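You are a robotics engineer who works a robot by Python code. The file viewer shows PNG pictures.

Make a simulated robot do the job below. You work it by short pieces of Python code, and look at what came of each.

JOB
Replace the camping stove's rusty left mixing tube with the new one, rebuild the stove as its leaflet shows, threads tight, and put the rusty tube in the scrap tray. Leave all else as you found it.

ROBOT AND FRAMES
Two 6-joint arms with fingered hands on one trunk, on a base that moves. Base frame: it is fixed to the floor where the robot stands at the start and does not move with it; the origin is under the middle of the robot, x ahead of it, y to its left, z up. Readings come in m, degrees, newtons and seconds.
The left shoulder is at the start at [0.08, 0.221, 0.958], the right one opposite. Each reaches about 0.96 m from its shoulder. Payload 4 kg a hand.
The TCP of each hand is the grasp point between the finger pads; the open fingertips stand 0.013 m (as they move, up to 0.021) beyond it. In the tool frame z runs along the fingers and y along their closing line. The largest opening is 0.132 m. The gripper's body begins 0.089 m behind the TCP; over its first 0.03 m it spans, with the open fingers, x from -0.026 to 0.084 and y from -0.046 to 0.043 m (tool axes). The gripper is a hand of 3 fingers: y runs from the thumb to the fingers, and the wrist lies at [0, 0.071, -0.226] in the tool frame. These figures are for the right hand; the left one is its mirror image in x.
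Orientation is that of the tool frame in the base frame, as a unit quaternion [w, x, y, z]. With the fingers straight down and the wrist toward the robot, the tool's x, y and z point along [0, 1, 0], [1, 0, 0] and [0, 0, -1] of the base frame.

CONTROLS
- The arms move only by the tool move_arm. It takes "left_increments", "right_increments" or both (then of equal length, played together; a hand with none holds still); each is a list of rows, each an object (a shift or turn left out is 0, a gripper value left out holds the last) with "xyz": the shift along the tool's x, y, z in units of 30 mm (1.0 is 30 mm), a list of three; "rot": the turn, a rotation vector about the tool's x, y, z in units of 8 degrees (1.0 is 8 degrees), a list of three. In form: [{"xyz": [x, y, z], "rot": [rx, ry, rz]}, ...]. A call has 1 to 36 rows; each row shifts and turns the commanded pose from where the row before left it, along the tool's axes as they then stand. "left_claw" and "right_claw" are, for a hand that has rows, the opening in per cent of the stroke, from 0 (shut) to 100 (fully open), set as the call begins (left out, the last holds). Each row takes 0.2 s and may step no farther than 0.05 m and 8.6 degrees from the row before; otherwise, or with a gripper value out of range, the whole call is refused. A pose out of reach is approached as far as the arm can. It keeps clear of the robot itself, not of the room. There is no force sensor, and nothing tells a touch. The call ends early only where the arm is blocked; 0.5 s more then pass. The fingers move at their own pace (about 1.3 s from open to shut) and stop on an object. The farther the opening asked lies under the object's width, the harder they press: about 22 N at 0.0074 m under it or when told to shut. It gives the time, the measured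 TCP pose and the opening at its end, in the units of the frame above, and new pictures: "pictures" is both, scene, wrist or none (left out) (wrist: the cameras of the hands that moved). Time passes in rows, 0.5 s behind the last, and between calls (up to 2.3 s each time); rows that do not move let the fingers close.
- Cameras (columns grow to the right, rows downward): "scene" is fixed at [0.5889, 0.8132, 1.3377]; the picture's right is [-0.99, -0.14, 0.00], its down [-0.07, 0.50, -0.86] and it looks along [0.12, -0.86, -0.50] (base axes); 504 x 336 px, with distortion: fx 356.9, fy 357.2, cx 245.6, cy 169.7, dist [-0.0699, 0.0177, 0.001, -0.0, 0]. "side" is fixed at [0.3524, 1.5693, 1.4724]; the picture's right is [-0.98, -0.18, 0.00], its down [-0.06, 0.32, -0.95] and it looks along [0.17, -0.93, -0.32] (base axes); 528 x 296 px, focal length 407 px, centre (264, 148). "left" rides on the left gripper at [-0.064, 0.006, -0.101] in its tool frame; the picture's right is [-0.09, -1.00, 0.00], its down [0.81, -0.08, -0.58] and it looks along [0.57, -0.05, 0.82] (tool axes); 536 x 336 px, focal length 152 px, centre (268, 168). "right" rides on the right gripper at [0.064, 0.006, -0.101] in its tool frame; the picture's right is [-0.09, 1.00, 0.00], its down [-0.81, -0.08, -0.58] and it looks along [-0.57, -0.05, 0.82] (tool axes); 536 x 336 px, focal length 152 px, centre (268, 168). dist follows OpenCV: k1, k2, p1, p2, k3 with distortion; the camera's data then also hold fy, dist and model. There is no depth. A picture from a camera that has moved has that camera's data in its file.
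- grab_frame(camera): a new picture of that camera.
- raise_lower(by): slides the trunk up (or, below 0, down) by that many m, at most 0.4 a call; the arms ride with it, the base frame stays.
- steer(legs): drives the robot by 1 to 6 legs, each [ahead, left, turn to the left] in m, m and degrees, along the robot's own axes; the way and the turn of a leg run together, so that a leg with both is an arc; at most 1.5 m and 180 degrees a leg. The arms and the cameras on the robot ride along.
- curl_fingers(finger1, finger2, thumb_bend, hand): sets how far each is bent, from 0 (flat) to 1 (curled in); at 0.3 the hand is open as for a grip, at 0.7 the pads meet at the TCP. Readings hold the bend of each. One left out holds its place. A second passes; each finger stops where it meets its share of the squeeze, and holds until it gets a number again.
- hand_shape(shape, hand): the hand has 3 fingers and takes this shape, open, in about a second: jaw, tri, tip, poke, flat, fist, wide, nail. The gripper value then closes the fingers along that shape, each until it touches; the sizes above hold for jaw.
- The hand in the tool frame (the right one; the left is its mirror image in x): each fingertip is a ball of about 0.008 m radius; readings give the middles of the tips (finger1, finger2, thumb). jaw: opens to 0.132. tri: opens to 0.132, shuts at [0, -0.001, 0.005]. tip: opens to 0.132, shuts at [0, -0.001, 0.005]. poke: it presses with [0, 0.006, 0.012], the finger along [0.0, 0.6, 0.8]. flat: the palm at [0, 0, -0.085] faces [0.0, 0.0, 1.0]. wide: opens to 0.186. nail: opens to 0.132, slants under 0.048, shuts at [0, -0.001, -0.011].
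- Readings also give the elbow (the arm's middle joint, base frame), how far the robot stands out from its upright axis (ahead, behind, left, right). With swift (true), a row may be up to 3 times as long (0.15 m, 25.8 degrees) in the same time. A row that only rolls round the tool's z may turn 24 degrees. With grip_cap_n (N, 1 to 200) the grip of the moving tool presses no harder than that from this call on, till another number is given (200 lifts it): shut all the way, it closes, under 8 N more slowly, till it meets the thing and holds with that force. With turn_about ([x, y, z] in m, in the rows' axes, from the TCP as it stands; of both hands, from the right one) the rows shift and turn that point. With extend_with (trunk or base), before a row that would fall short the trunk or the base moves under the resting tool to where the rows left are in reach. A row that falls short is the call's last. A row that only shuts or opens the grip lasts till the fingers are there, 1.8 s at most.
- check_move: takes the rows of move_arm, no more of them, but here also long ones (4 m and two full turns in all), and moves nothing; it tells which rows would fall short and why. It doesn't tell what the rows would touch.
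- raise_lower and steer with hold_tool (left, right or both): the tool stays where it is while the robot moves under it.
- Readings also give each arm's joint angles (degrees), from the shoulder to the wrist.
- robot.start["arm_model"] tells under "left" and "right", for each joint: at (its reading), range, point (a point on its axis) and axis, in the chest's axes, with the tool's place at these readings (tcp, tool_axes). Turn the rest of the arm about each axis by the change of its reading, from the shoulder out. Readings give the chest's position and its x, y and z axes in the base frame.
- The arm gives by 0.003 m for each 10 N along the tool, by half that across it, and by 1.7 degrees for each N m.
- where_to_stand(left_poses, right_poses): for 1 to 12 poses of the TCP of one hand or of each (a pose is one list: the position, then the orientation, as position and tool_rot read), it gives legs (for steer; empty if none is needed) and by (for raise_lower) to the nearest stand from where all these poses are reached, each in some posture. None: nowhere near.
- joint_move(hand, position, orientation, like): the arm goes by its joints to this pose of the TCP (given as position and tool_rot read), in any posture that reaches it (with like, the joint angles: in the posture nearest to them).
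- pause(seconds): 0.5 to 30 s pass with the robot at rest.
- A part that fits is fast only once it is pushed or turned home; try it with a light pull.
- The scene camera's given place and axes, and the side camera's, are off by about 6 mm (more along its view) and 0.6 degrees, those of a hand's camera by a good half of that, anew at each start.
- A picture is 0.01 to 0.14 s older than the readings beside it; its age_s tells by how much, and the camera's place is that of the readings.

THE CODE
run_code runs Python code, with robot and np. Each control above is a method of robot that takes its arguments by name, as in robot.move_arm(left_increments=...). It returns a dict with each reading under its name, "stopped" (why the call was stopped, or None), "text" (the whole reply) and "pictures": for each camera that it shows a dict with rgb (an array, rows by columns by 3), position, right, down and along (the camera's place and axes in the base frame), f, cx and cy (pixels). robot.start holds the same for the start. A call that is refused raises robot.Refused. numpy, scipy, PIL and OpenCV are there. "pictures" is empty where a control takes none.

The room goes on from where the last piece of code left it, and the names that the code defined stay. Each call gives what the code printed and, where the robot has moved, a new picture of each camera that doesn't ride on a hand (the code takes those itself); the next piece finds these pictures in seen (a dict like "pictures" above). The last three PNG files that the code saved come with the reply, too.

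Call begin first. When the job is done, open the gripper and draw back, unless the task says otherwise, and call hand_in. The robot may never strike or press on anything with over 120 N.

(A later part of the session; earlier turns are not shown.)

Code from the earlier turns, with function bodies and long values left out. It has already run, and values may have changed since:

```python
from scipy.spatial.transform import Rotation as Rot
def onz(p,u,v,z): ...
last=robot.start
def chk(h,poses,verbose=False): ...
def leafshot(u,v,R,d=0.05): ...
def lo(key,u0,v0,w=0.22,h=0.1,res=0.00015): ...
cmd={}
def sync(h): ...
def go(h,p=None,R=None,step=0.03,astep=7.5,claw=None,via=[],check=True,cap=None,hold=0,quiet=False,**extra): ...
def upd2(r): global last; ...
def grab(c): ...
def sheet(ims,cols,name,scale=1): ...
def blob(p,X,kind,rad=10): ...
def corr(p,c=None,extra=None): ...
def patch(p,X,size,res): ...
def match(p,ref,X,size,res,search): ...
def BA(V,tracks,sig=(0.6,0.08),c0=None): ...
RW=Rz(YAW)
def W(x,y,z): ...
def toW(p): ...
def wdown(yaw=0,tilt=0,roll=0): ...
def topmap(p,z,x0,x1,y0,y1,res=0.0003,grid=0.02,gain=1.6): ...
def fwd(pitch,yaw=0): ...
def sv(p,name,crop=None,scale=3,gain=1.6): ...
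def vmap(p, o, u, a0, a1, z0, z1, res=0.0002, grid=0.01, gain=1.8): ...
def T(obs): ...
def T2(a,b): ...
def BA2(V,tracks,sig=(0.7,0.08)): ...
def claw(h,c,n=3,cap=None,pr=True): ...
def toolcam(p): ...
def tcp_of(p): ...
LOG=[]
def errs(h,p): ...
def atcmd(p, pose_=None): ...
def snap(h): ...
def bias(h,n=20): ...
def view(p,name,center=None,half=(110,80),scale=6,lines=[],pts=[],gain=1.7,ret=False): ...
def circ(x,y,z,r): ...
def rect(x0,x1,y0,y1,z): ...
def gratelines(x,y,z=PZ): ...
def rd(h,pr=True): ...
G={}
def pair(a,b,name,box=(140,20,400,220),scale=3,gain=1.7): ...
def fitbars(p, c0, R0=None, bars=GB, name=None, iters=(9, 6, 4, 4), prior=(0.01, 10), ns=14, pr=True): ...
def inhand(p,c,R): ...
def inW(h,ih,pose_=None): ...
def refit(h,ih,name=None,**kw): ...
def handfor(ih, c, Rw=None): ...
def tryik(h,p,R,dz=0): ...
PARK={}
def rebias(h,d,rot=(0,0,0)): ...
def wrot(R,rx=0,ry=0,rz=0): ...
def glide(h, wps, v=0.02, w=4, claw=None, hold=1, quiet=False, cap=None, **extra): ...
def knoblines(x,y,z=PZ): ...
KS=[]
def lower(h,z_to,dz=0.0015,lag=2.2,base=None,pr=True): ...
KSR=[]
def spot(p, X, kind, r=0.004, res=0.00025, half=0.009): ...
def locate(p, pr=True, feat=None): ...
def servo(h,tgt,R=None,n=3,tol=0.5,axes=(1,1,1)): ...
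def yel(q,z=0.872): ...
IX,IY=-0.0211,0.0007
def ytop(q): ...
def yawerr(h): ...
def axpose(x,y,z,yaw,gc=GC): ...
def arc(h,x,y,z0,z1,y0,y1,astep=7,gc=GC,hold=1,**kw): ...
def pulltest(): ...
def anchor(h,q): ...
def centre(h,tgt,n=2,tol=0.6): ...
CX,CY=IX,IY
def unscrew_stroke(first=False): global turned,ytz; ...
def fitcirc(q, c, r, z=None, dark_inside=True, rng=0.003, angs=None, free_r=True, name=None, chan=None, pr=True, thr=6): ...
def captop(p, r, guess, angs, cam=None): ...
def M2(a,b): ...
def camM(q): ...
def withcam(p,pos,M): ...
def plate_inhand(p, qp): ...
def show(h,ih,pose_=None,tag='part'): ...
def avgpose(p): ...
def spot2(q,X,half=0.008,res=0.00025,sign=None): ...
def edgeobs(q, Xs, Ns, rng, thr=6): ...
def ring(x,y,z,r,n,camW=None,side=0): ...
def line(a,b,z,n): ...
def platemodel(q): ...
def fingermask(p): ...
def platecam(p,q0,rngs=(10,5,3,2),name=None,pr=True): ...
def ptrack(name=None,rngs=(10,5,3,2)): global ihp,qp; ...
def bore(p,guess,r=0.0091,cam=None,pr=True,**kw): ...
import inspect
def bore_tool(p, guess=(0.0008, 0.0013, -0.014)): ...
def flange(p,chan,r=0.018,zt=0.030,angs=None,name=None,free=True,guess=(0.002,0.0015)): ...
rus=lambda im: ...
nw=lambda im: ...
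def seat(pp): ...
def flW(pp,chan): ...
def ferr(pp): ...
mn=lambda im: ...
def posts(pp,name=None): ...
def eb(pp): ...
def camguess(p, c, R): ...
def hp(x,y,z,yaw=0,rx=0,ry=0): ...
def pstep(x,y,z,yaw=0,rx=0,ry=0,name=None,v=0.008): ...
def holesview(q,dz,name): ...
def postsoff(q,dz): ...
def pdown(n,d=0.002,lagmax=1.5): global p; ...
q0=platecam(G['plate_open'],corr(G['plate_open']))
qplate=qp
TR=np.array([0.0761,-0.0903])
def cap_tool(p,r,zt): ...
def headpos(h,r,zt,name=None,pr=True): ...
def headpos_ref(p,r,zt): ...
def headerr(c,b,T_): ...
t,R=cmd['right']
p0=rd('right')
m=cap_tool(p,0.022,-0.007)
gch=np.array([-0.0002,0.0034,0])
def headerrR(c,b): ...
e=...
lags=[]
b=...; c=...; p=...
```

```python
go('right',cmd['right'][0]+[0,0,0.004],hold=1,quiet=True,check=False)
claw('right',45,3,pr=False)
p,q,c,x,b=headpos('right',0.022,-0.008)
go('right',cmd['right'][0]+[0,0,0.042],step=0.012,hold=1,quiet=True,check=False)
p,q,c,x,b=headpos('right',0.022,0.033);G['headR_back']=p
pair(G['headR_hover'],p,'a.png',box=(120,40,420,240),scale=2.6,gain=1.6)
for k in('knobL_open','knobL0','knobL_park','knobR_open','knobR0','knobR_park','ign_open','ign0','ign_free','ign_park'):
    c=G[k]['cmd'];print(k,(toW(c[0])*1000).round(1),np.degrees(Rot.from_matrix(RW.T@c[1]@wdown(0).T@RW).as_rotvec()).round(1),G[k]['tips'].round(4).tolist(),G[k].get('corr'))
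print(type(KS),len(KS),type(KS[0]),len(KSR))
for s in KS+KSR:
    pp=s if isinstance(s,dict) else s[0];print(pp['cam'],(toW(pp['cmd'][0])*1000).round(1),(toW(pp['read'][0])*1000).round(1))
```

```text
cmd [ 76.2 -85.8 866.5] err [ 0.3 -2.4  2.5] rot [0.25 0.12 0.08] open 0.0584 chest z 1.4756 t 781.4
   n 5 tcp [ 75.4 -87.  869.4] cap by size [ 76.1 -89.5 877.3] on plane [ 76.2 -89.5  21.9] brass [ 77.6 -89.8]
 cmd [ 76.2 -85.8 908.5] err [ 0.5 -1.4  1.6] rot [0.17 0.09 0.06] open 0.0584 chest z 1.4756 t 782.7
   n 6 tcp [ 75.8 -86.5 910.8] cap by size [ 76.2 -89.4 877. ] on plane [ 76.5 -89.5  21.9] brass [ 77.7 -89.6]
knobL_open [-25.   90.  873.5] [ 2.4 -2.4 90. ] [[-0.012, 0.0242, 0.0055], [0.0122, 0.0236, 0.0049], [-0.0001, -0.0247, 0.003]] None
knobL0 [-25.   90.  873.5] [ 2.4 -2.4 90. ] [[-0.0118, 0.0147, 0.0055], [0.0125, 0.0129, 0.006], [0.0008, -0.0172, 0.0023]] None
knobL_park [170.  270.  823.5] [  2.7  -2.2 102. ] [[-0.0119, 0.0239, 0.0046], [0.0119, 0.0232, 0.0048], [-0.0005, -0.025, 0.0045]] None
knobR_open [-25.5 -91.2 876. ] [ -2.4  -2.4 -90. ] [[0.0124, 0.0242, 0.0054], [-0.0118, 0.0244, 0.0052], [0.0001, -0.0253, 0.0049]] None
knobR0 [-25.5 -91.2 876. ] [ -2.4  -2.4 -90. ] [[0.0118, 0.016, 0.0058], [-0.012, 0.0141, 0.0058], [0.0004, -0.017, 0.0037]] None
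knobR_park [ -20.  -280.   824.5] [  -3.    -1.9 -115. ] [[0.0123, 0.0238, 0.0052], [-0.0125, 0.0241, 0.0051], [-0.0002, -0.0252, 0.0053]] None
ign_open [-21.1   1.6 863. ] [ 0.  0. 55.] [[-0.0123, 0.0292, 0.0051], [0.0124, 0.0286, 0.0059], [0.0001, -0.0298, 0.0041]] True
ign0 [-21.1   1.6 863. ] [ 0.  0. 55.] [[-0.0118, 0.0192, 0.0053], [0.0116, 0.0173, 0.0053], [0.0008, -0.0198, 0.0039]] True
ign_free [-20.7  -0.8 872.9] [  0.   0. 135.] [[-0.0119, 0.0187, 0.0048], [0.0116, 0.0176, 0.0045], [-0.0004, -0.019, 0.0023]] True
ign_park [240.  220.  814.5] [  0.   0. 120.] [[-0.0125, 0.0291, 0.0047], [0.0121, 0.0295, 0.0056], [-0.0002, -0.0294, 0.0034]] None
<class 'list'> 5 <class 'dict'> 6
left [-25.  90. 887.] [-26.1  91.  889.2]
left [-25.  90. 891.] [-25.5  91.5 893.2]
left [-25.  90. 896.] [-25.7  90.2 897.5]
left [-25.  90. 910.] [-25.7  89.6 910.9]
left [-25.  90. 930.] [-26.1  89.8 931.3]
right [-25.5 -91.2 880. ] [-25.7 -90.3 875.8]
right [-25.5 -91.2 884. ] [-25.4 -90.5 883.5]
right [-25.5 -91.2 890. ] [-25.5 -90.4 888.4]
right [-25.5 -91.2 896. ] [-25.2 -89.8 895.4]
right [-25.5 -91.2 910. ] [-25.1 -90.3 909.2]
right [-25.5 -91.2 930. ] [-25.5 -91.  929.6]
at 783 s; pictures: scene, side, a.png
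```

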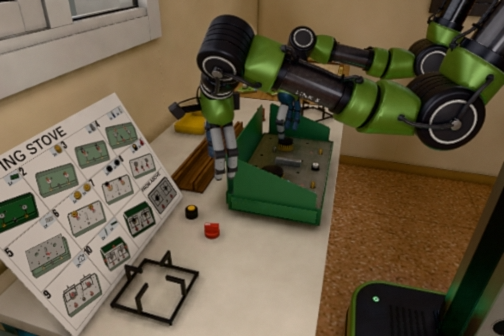

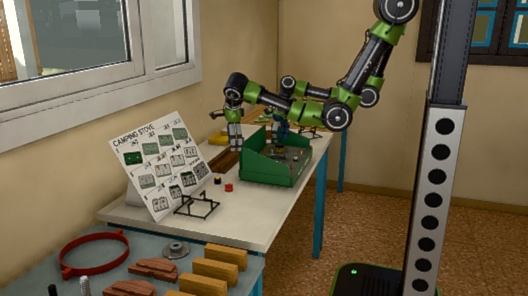

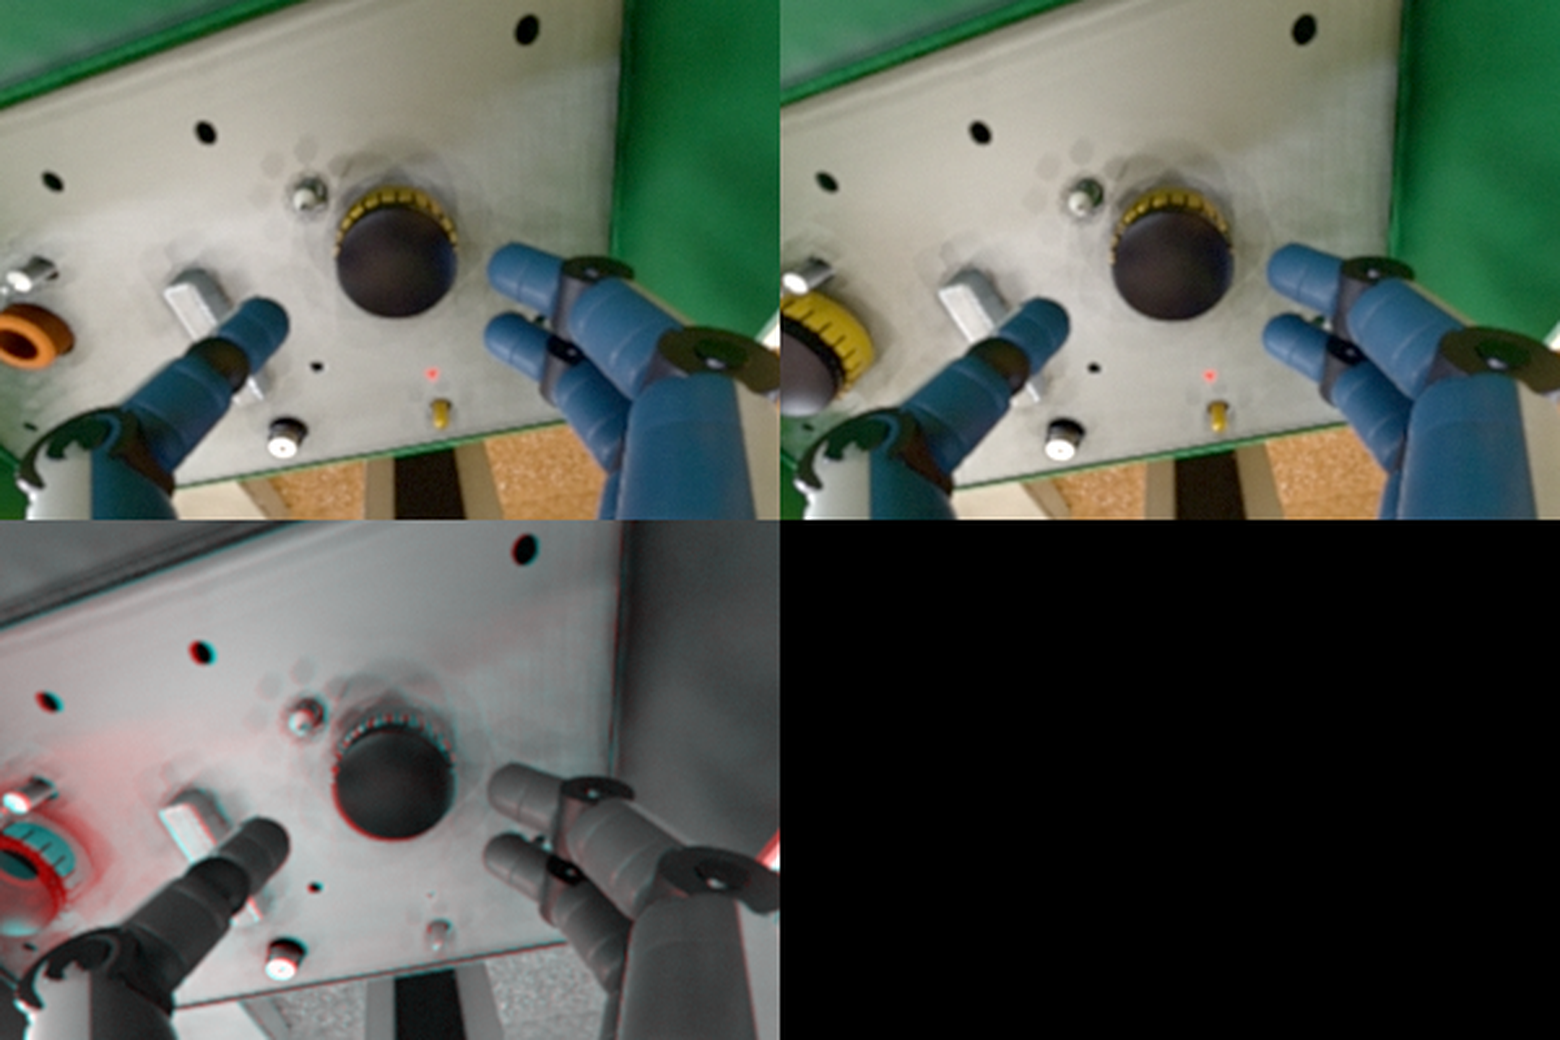

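```python
glide('right',[(W(0.07,-0.09,0.99),wdown(-110)),(W(0.02,-0.30,1.0),wdown(-125))],v=0.03,w=6,claw=24)
pI,RI=PARK['ign']
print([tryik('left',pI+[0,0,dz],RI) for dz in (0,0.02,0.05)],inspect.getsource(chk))
glide('left',[(pI+[0,0,0.14],RI),(pI+[0,0,0.045],RI)],v=0.02,w=5,claw=32)
p=rd('left')
def yel3(p,zt,cam=None):
    # the yellow button's centre on the plane zt of the tool frame
    t,R=p['cmd'];q=cam or atcmd(p);g=t+R@np.array([-0.0008,0.0013,zt]);uv=blob(q,g,'yellow',25)
    X=onz(q,*uv,g[2]);return (R.T@(X-t)*1000).round(1)
print(yel3(p,0.045-0.009))
sv(p,'a.png')
print([yel3(G[k],-0.008) for k in('ign_open','ign0','ign_free','ign_park')])
```

```text
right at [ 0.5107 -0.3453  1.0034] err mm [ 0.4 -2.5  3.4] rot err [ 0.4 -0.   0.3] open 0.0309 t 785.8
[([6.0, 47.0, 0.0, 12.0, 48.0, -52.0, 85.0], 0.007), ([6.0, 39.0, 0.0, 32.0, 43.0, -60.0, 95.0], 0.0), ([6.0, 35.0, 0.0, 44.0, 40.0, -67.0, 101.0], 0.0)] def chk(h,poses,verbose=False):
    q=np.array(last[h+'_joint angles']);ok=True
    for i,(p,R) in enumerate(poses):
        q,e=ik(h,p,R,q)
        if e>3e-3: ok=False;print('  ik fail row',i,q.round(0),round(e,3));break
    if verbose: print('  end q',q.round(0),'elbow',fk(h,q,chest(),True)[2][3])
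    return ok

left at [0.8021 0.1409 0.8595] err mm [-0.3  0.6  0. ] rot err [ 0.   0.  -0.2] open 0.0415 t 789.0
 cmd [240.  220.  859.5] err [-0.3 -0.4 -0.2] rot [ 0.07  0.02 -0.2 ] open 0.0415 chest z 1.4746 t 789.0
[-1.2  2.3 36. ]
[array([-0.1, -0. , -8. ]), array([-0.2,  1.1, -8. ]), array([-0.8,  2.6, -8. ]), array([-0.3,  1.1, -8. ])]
at 789 s; pictures: scene, side, a.png
```

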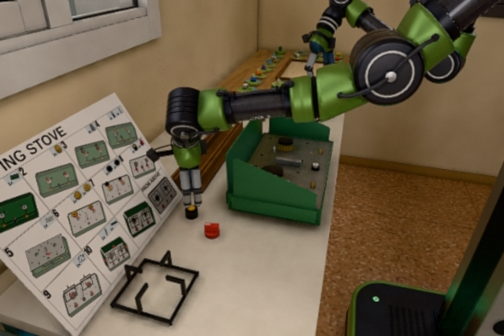

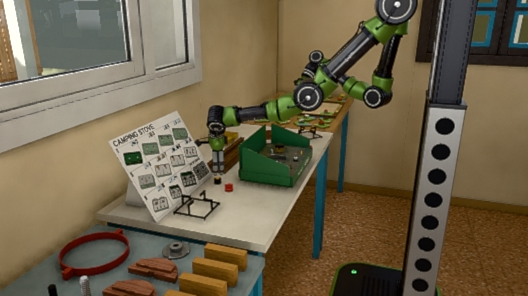

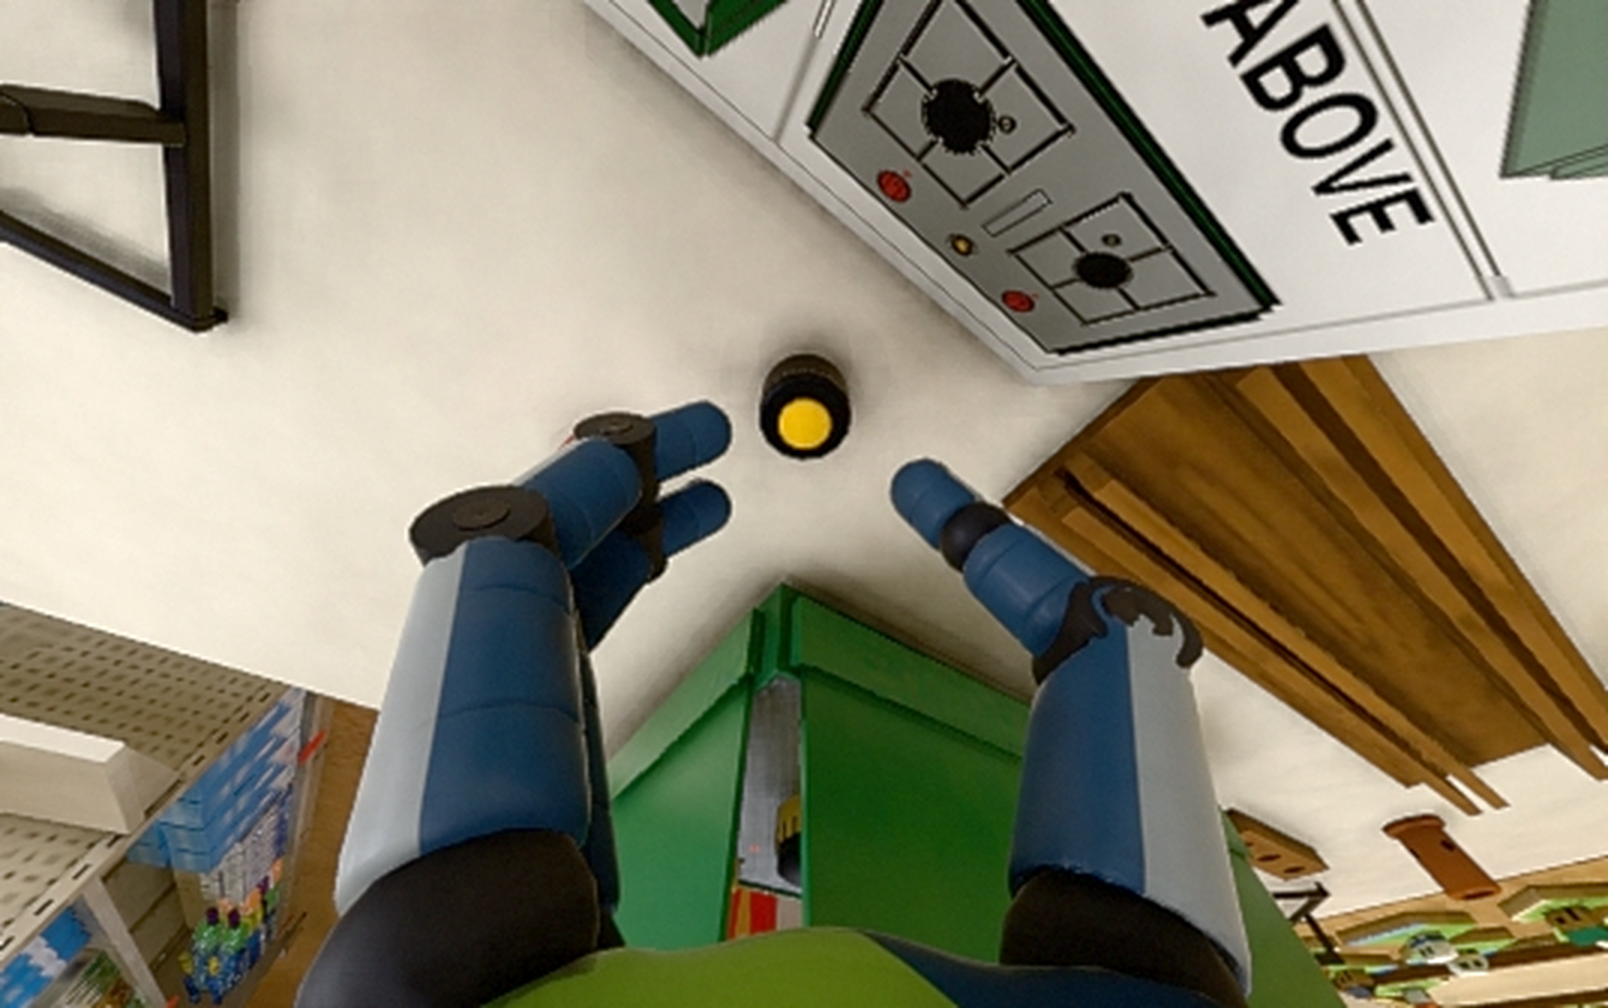

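```python
t,R=cmd['left'];m=yel3(p,0.036);cI=toW(t+R@m/1000);print(cI)
print(tryik('left',*axpose(cI[0],cI[1],0.8145,132)))
go('left',*axpose(cI[0],cI[1],0.835,132),step=0.012,hold=1,quiet=True)
p=rd('left');m=yel3(p,0.0115);print(m)
d=(m[:2]-[-0.5,1.5])/1000
t,R=cmd['left'];go('left',t+R@np.r_[d*0.8,0.0198],step=0.007,hold=1,quiet=True,check=False)
p=rd('left');m=yel3(p,-0.008);print(m)
pair(G['ign_park'],p,'a.png',box=(190,70,350,210),scale=5,gain=1.5)
```

```text
[0.2399 0.2226 0.8235]
([6.0, 38.0, 0.0, 31.0, 42.0, -51.0, 104.0], 0.0)
 cmd [240.2 221.1 835. ] err [ 1.7 -1.3 -1.4] rot [0.04 0.09 0.02] open 0.0415 chest z 1.4782 t 790.2
[ 0.3  2.  11.5]
 cmd [239.4 221.  815.2] err [ 1.3 -0.1 -0.7] rot [0.09 0.07 0.03] open 0.0418 chest z 1.4782 t 791.3
[ 0.8  0.4 -8. ]
at 791 s; pictures: scene, side, a.png
```

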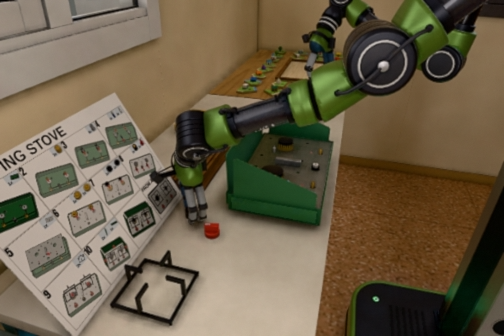

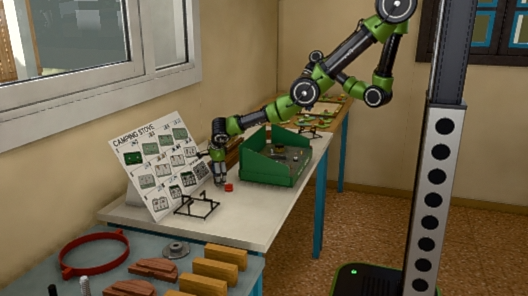

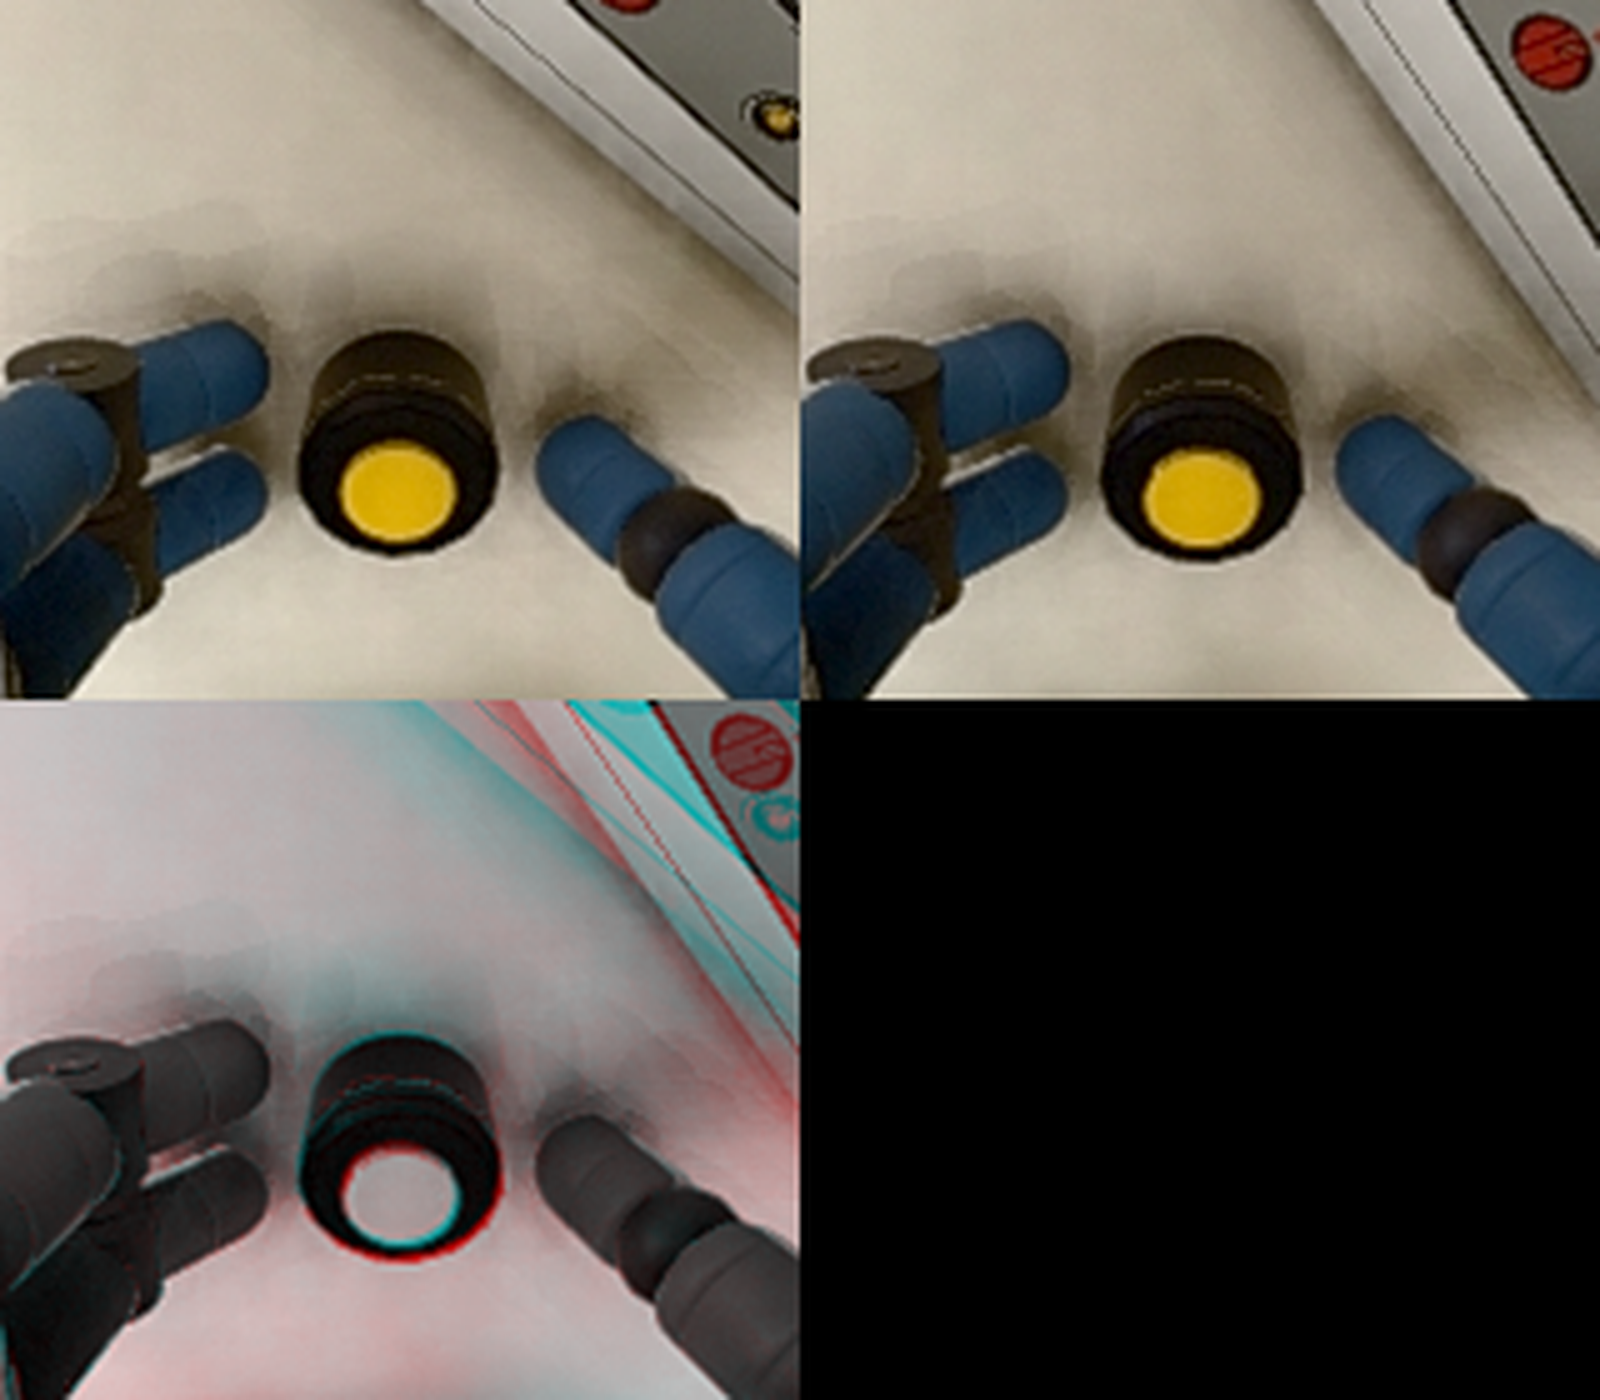

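```python
t,R=cmd['left'];go('left',t+R@np.array([0.0011,-0.001,0]),hold=1,quiet=True,check=False)
p=rd('left');print(yel3(p,-0.008))
claw('left',0,3)
p0=rd('left');print(yel3(p0,-0.008))
go('left',cmd['left'][0]+[0,0,0.02],step=0.006,hold=1,quiet=True,check=False)
p=rd('left');m=yel3(p,-0.008);print(m)
pair(G['ign_free'],p,'a.png',box=(190,70,350,210),scale=5,gain=1.5)
print(IX,IY,CX,CY)
```

```text
cmd [239.3 219.5 815.2] err [ 1.2  0.  -0.2] rot [ 0.12  0.01 -0.06] open 0.0421 chest z 1.4782 t 791.9
[-0.1  1.4 -8. ]
left claw 0 open 0.0239 tips [[-11.7, 19.9, 5.7], [12.2, 17.8, 4.7], [-0.3, -21.1, 4.0]] bend [0.63, 0.64, 0.62] t 793.1
 cmd [239.3 219.5 815.2] err [ 0.7 -0.  -0.3] rot [ 0.09  0.03 -0.06] open 0.0239 chest z 1.4782 t 793.1
[-0.3  1.2 -8. ]
 cmd [239.3 219.5 835.2] err [ 0.8  0.8 -0.1] rot [0.12 0.07 0.05] open 0.0243 chest z 1.4782 t 794.7
[-0.7  2.2 -8. ]
-0.0211 0.0007 -0.0211 0.0007
at 795 s; pictures: scene, side, a.png
```

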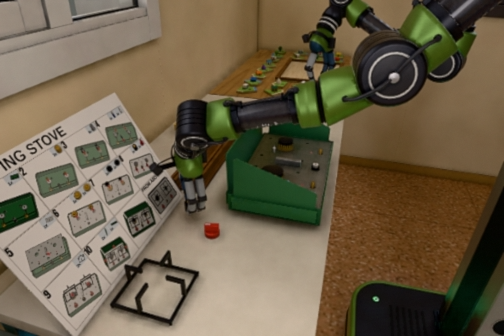

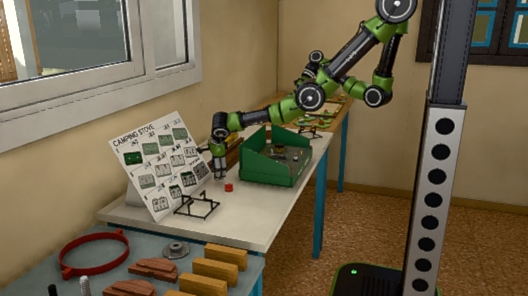

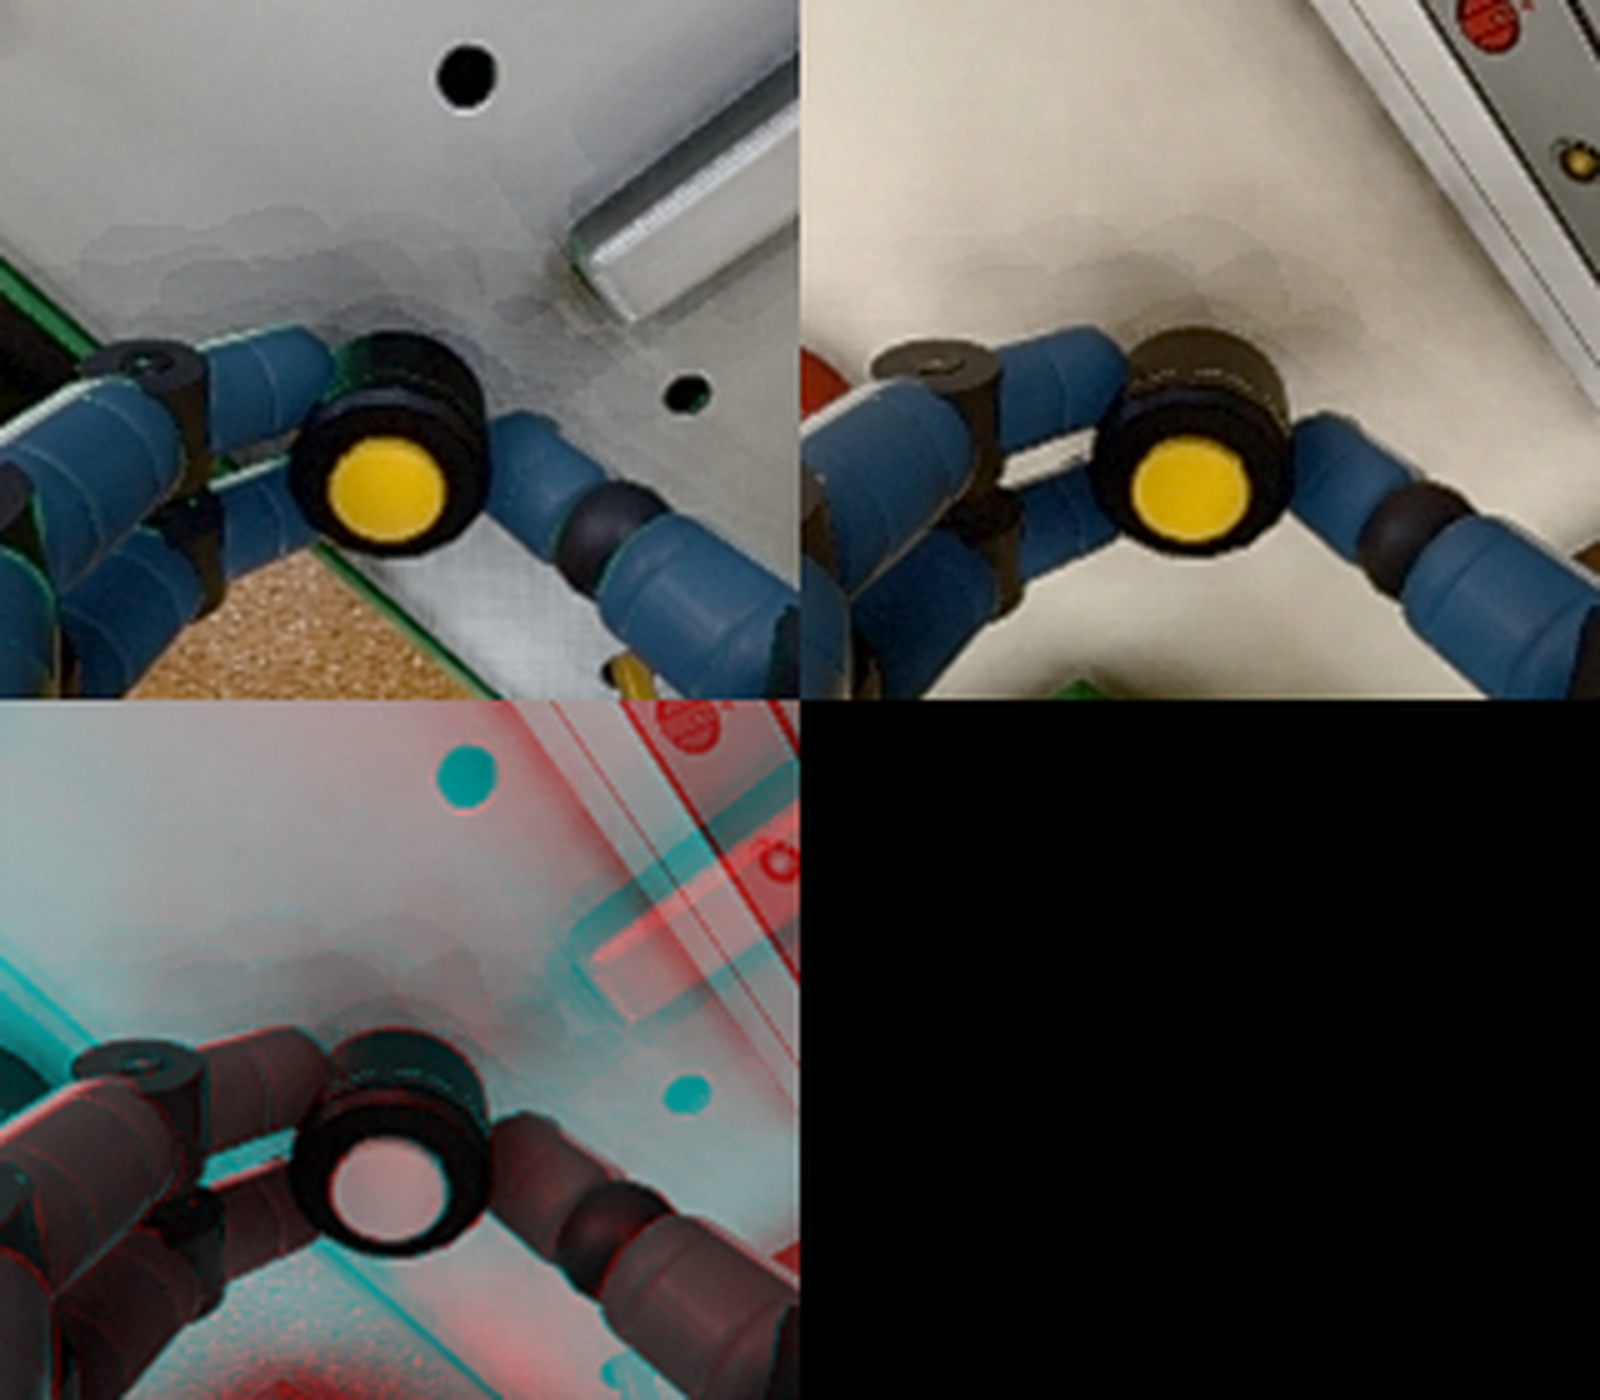

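```python
gci=np.array([-0.0008,0.0018,0])
glide('left',[(cmd['left'][0]+[0,0,0.10],None),(W(0.22,0.23,0.99),wdown(133)),(W(0.08,0.10,1.0),wdown(135)),axpose(IX,IY,0.98,135,gci),axpose(IX,IY,0.94,135,gci)],v=0.025,w=4)
p=rd('left');q=locate(p)
xb=fitcirc(q,(IX,IY,0.864),0.007,dark_inside=False,chan=mn,rng=0.002,angs=45+np.arange(-100,101,8),name='a.png')
xp=fitcirc(qplate,(IX,IY,0.864),0.007,dark_inside=False,chan=mn,rng=0.002,angs=180+np.arange(-110,111,8))
x0=fitcirc(q0,(IX,IY,0.864),0.007,dark_inside=False,chan=mn,rng=0.002,angs=180+np.arange(-110,111,8))
sv(p,'b.png',gain=1.8)
```

```text
left at [ 0.5123 -0.0407  0.9378] err mm [-0.8  0.6 -2.2] rot err [ 0.3 -0.  -0. ] open 0.0242 t 800.1
 cmd [-20.4  -1.1 940. ] err [ 0.3  0.3 -2.3] rot [ 0.21 -0.08 -0.04] open 0.0242 chest z 1.4775 t 800.1
  loc n 7 tcp [-21.2  -0.1 938.1] shift [-2.28  0.99  0.44  0.02  0.05  0.08] res 0.27
  circle [-21.9   0.7   7.2] z 0.864 n 26 inl 26
a.png crop 199 73 scale 10
  circle [-20.7   0.4   7.1] z 0.864 n 28 inl 27
  circle [-20.2   0.5   7. ] z 0.864 n 28 inl 28
at 800 s; pictures: scene, side, a.png, b.png
```

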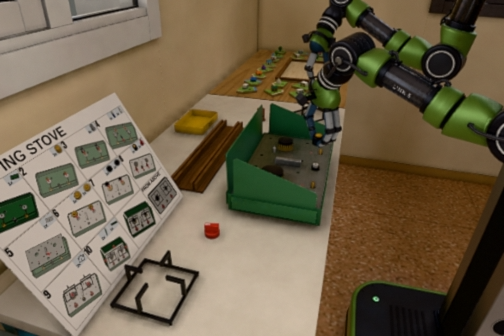

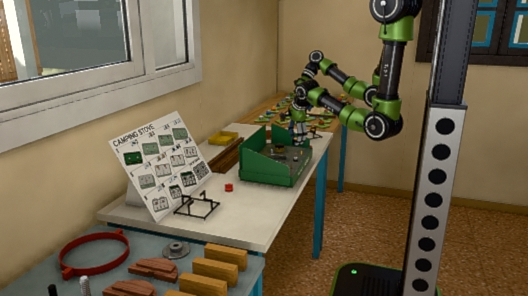

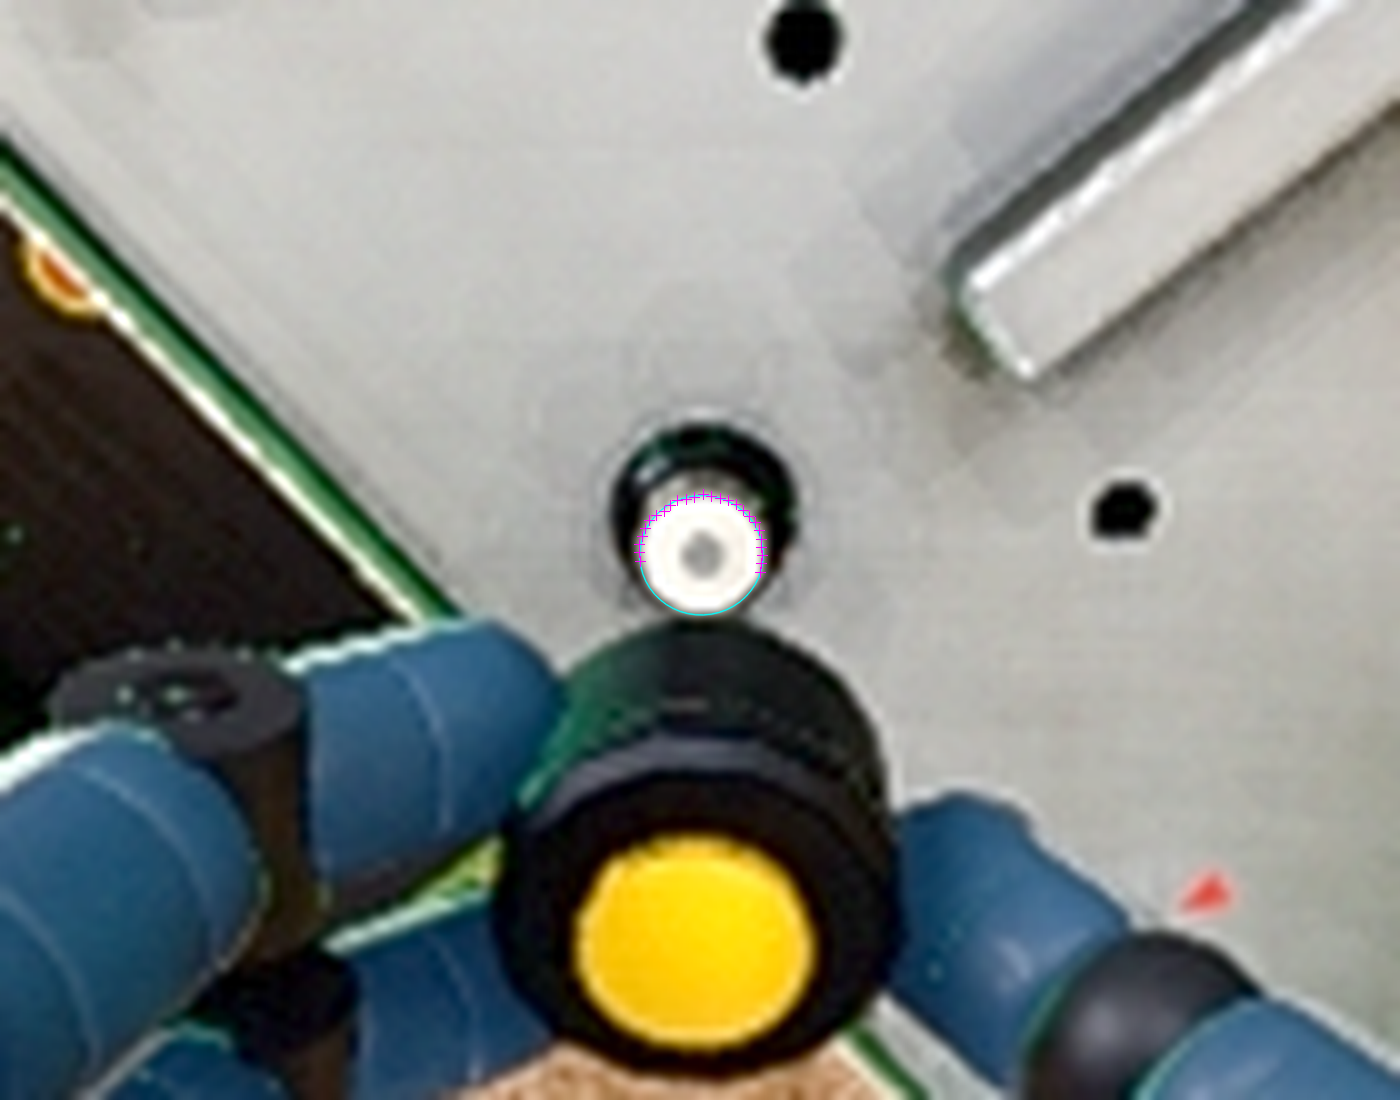

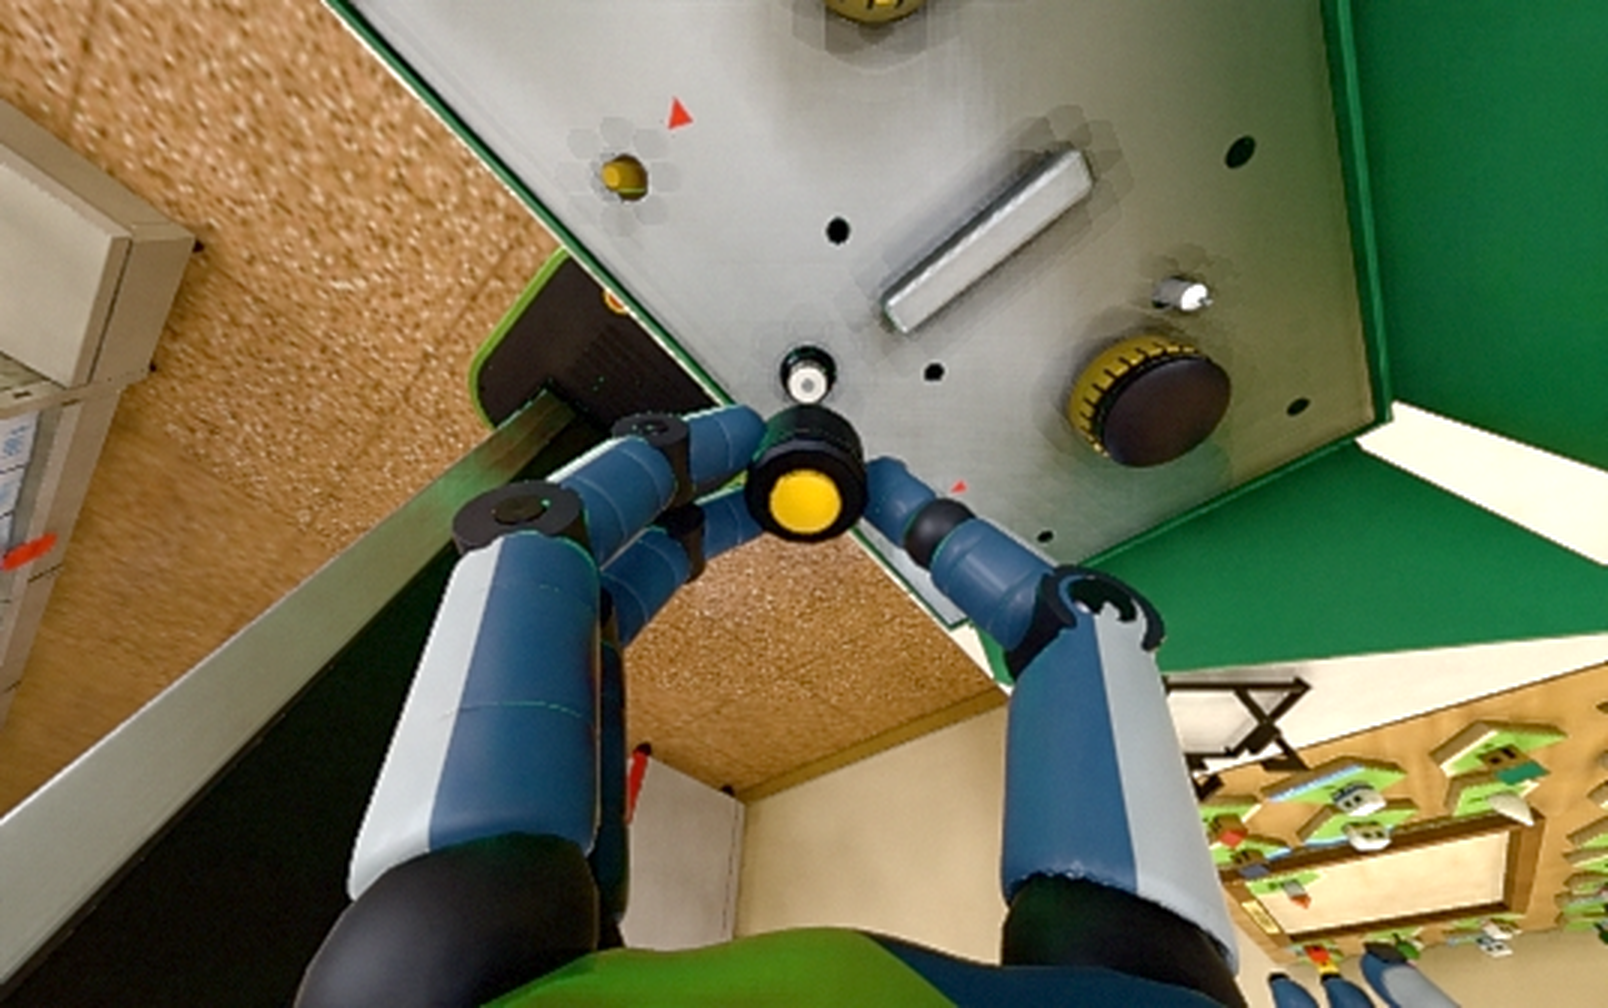

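```python
IX,IY=CX,CY=-0.0217,0.0006
m=yel3(p,-0.008);print(m)
glide('left',[axpose(IX,IY,0.886,135,gci)],v=0.015,quiet=True)
q=centre('left',axpose(IX,IY,0.884,135,gci)[0],n=3,tol=0.5);print(ytop(q),yel3(LOG[-1][3],-0.008))
def istep(dz):
    go('left',cmd['left'][0]+[0,0,dz],hold=1,quiet=True,check=False);p=snap('left');q=locate(p,False)
    e=(toW(q['tcp'][0])-toW(cmd['left'][0]))*1000;print(' cmd z',round(toW(cmd['left'][0])[2]*1000,1),'n',q['n'],'err',e.round(1),'ytop',ytop(q),'inhand',yel3(p,-0.008),last['left_opening']);return p,q,e
for i in range(12):
    p,q,e=istep(-0.002 if i<6 else -0.0012)
    if e[2]>2.0: break
sv(p,'a.png',crop=(170,60,370,220),scale=6,gain=2)
```

```text
[-1.5  2.  -8. ]
  centred n 5 off [0.3 0.4 0.1]
(np.float64(891.4), array([ 0.6, -0.5])) [-1.8  1.2 -8. ]
 cmd z 881.9 n 5 err [0.6 0.4 0.7] ytop (np.float64(889.1), array([ 0.7, -0.6])) inhand [-1.8  1.3 -8. ] 0.0237
 cmd z 879.9 n 5 err [0.5 0.5 0.2] ytop (np.float64(886.5), array([ 0.6, -0.5])) inhand [-1.8  1.3 -8. ] 0.0237
 cmd z 877.9 n 5 err [0.1 0.7 0.4] ytop (np.float64(884.9), array([ 0.3, -0.2])) inhand [-1.7  1.2 -8. ] 0.0237
 cmd z 875.9 n 5 err [-0.5  1.1  0.2] ytop (np.float64(882.7), array([-0.3,  0.2])) inhand [-1.8  1.2 -8. ] 0.0237
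 cmd z 873.9 n 5 err [-0.7  0.5  0.4] ytop (np.float64(881.8), array([-0.1,  0.1])) inhand [-1.8  1.3 -8. ] 0.0237
 cmd z 871.9 n 5 err [0.1 0.7 0.8] ytop (np.float64(879.2), array([ 0.3, -0.2])) inhand [-1.8  1.3 -8. ] 0.0237
 cmd z 870.7 n 5 err [-0.2  0.2  0.4] ytop (np.float64(878.5), array([ 0.4, -0.3])) inhand [-1.8  1.2 -8. ] 0.0237
 cmd z 869.5 n 5 err [0.4 0.7 0.8] ytop (np.float64(876.5), array([ 0.5, -0.4])) inhand [-1.8  1.2 -8. ] 0.0237
 cmd z 868.3 n 5 err [-0.7  0.2  0.2] ytop (np.float64(876.8), array([-0.1,  0.1])) inhand [-1.5  1.4 -8. ] 0.0231
 cmd z 867.1 n 5 err [-0.8 -0.4  0.3] ytop (np.float64(877.0), array([ 0.1, -0.1])) inhand [-1.   1.4 -8. ] 0.0237
 cmd z 865.9 n 5 err [-0.8 -0.3  1.4] ytop (np.float64(877.0), array([ 0.1, -0.1])) inhand [-0.9  1.3 -8. ] 0.0239
 cmd z 864.7 n 5 err [-0.7 -0.4  2.3] ytop (np.float64(876.9), array([ 0.1, -0.1])) inhand [-0.8  1.5 -8. ] 0.0239
at 811 s; pictures: scene, side, a.png
```

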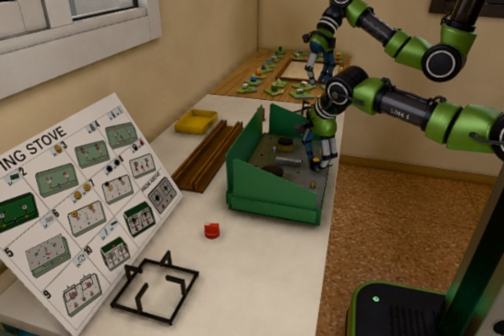

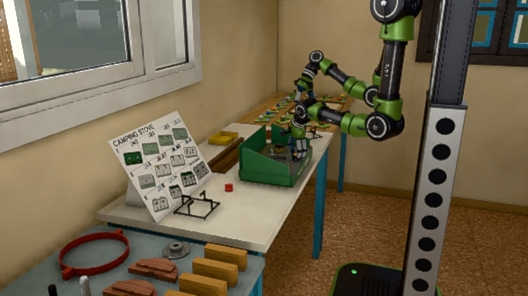

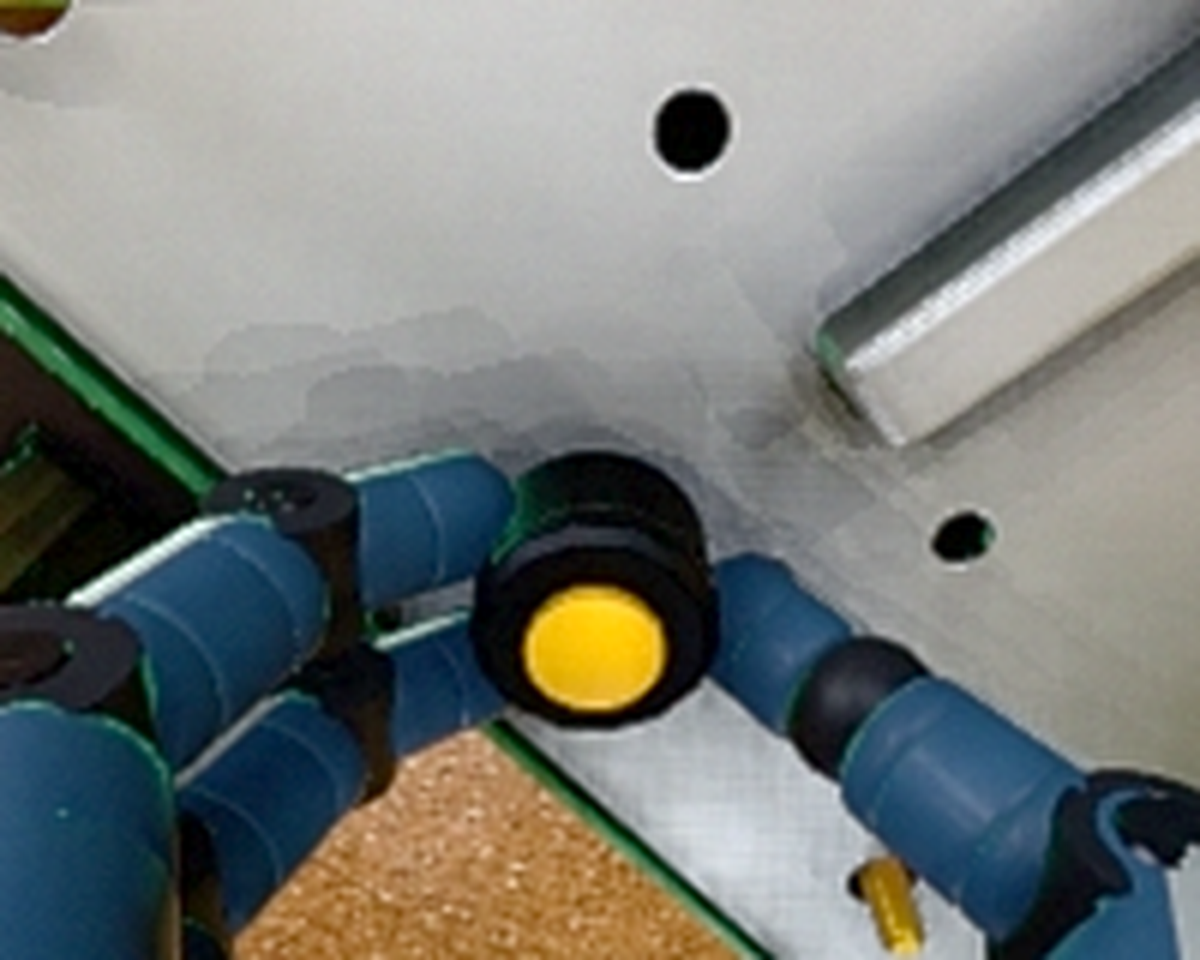

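```python
screwed=0;ytz=877.0;SL=[]
def screw_stroke(first=False,press=0.0015,pull=False):
    global screwed,ytz
    z=0.8645+(ytz-872.4)/1000
    if not first:
        claw('left',32,2,pr=False)
        arc('left',CX,CY,z,z,50,135,astep=8.4)
        centre('left',axpose(CX,CY,z,135)[0])
        claw('left',0,2,pr=False)
    pa=snap('left');q=locate(pa,False);y0=ytop(q)
    arc('left',CX,CY,z-press,z-press-0.0004,135,50,astep=7);screwed+=85
    pb=snap('left');q=locate(pb,False);y1=ytop(q);b=bias('left',1)[0]
    print('screwed',screwed,'ytop',y0,y1,'err',b[:3].round(1),'rot',b[3:].round(2),'open',last['left_opening'],'t',last['time_s'])
    SL.append((screwed,pa,pb,y0[0],y1[0]));ytz=(y0[0]+y1[0])/2-0.18
    if pull:
        c0=cmd['left'][0].copy();go('left',c0+[0,0,press+0.003],hold=1,quiet=True,check=False);q=locate(snap('left'),False)
        print('   pull: lag',bias('left',1)[0][:3].round(1),'ytop',ytop(q));go('left',c0+[0,0,press],quiet=True,check=False)
screw_stroke(first=True,press=0.003)
screw_stroke(pull=True)
pair(SL[-1][1],SL[-1][2],'a.png',box=(190,70,350,210),scale=5,gain=2.5)
```

```text
screwed 85 ytop (np.float64(876.9), array([ 0.1, -0.1])) (np.float64(876.4), array([-0.1, -0.1])) err [-0.5  0.7  0.2] rot [0.32 0.24 0.15] open 0.0242 t 813.8
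  centred n 5 off [ 0.9  0.3 -0.2]
screwed 170 ytop (np.float64(876.7), array([ 0.1, -0.1])) (np.float64(876.2), array([-0.1, -0.1])) err [0.5 0.1 1.1] rot [ 0.37 -0.17 -0.1 ] open 0.0221 t 825.1
   pull: lag [ 0.8  0.8 -2.5] ytop (np.float64(876.2), array([-0.1, -0.1]))
at 826 s; pictures: scene, side, a.png
```

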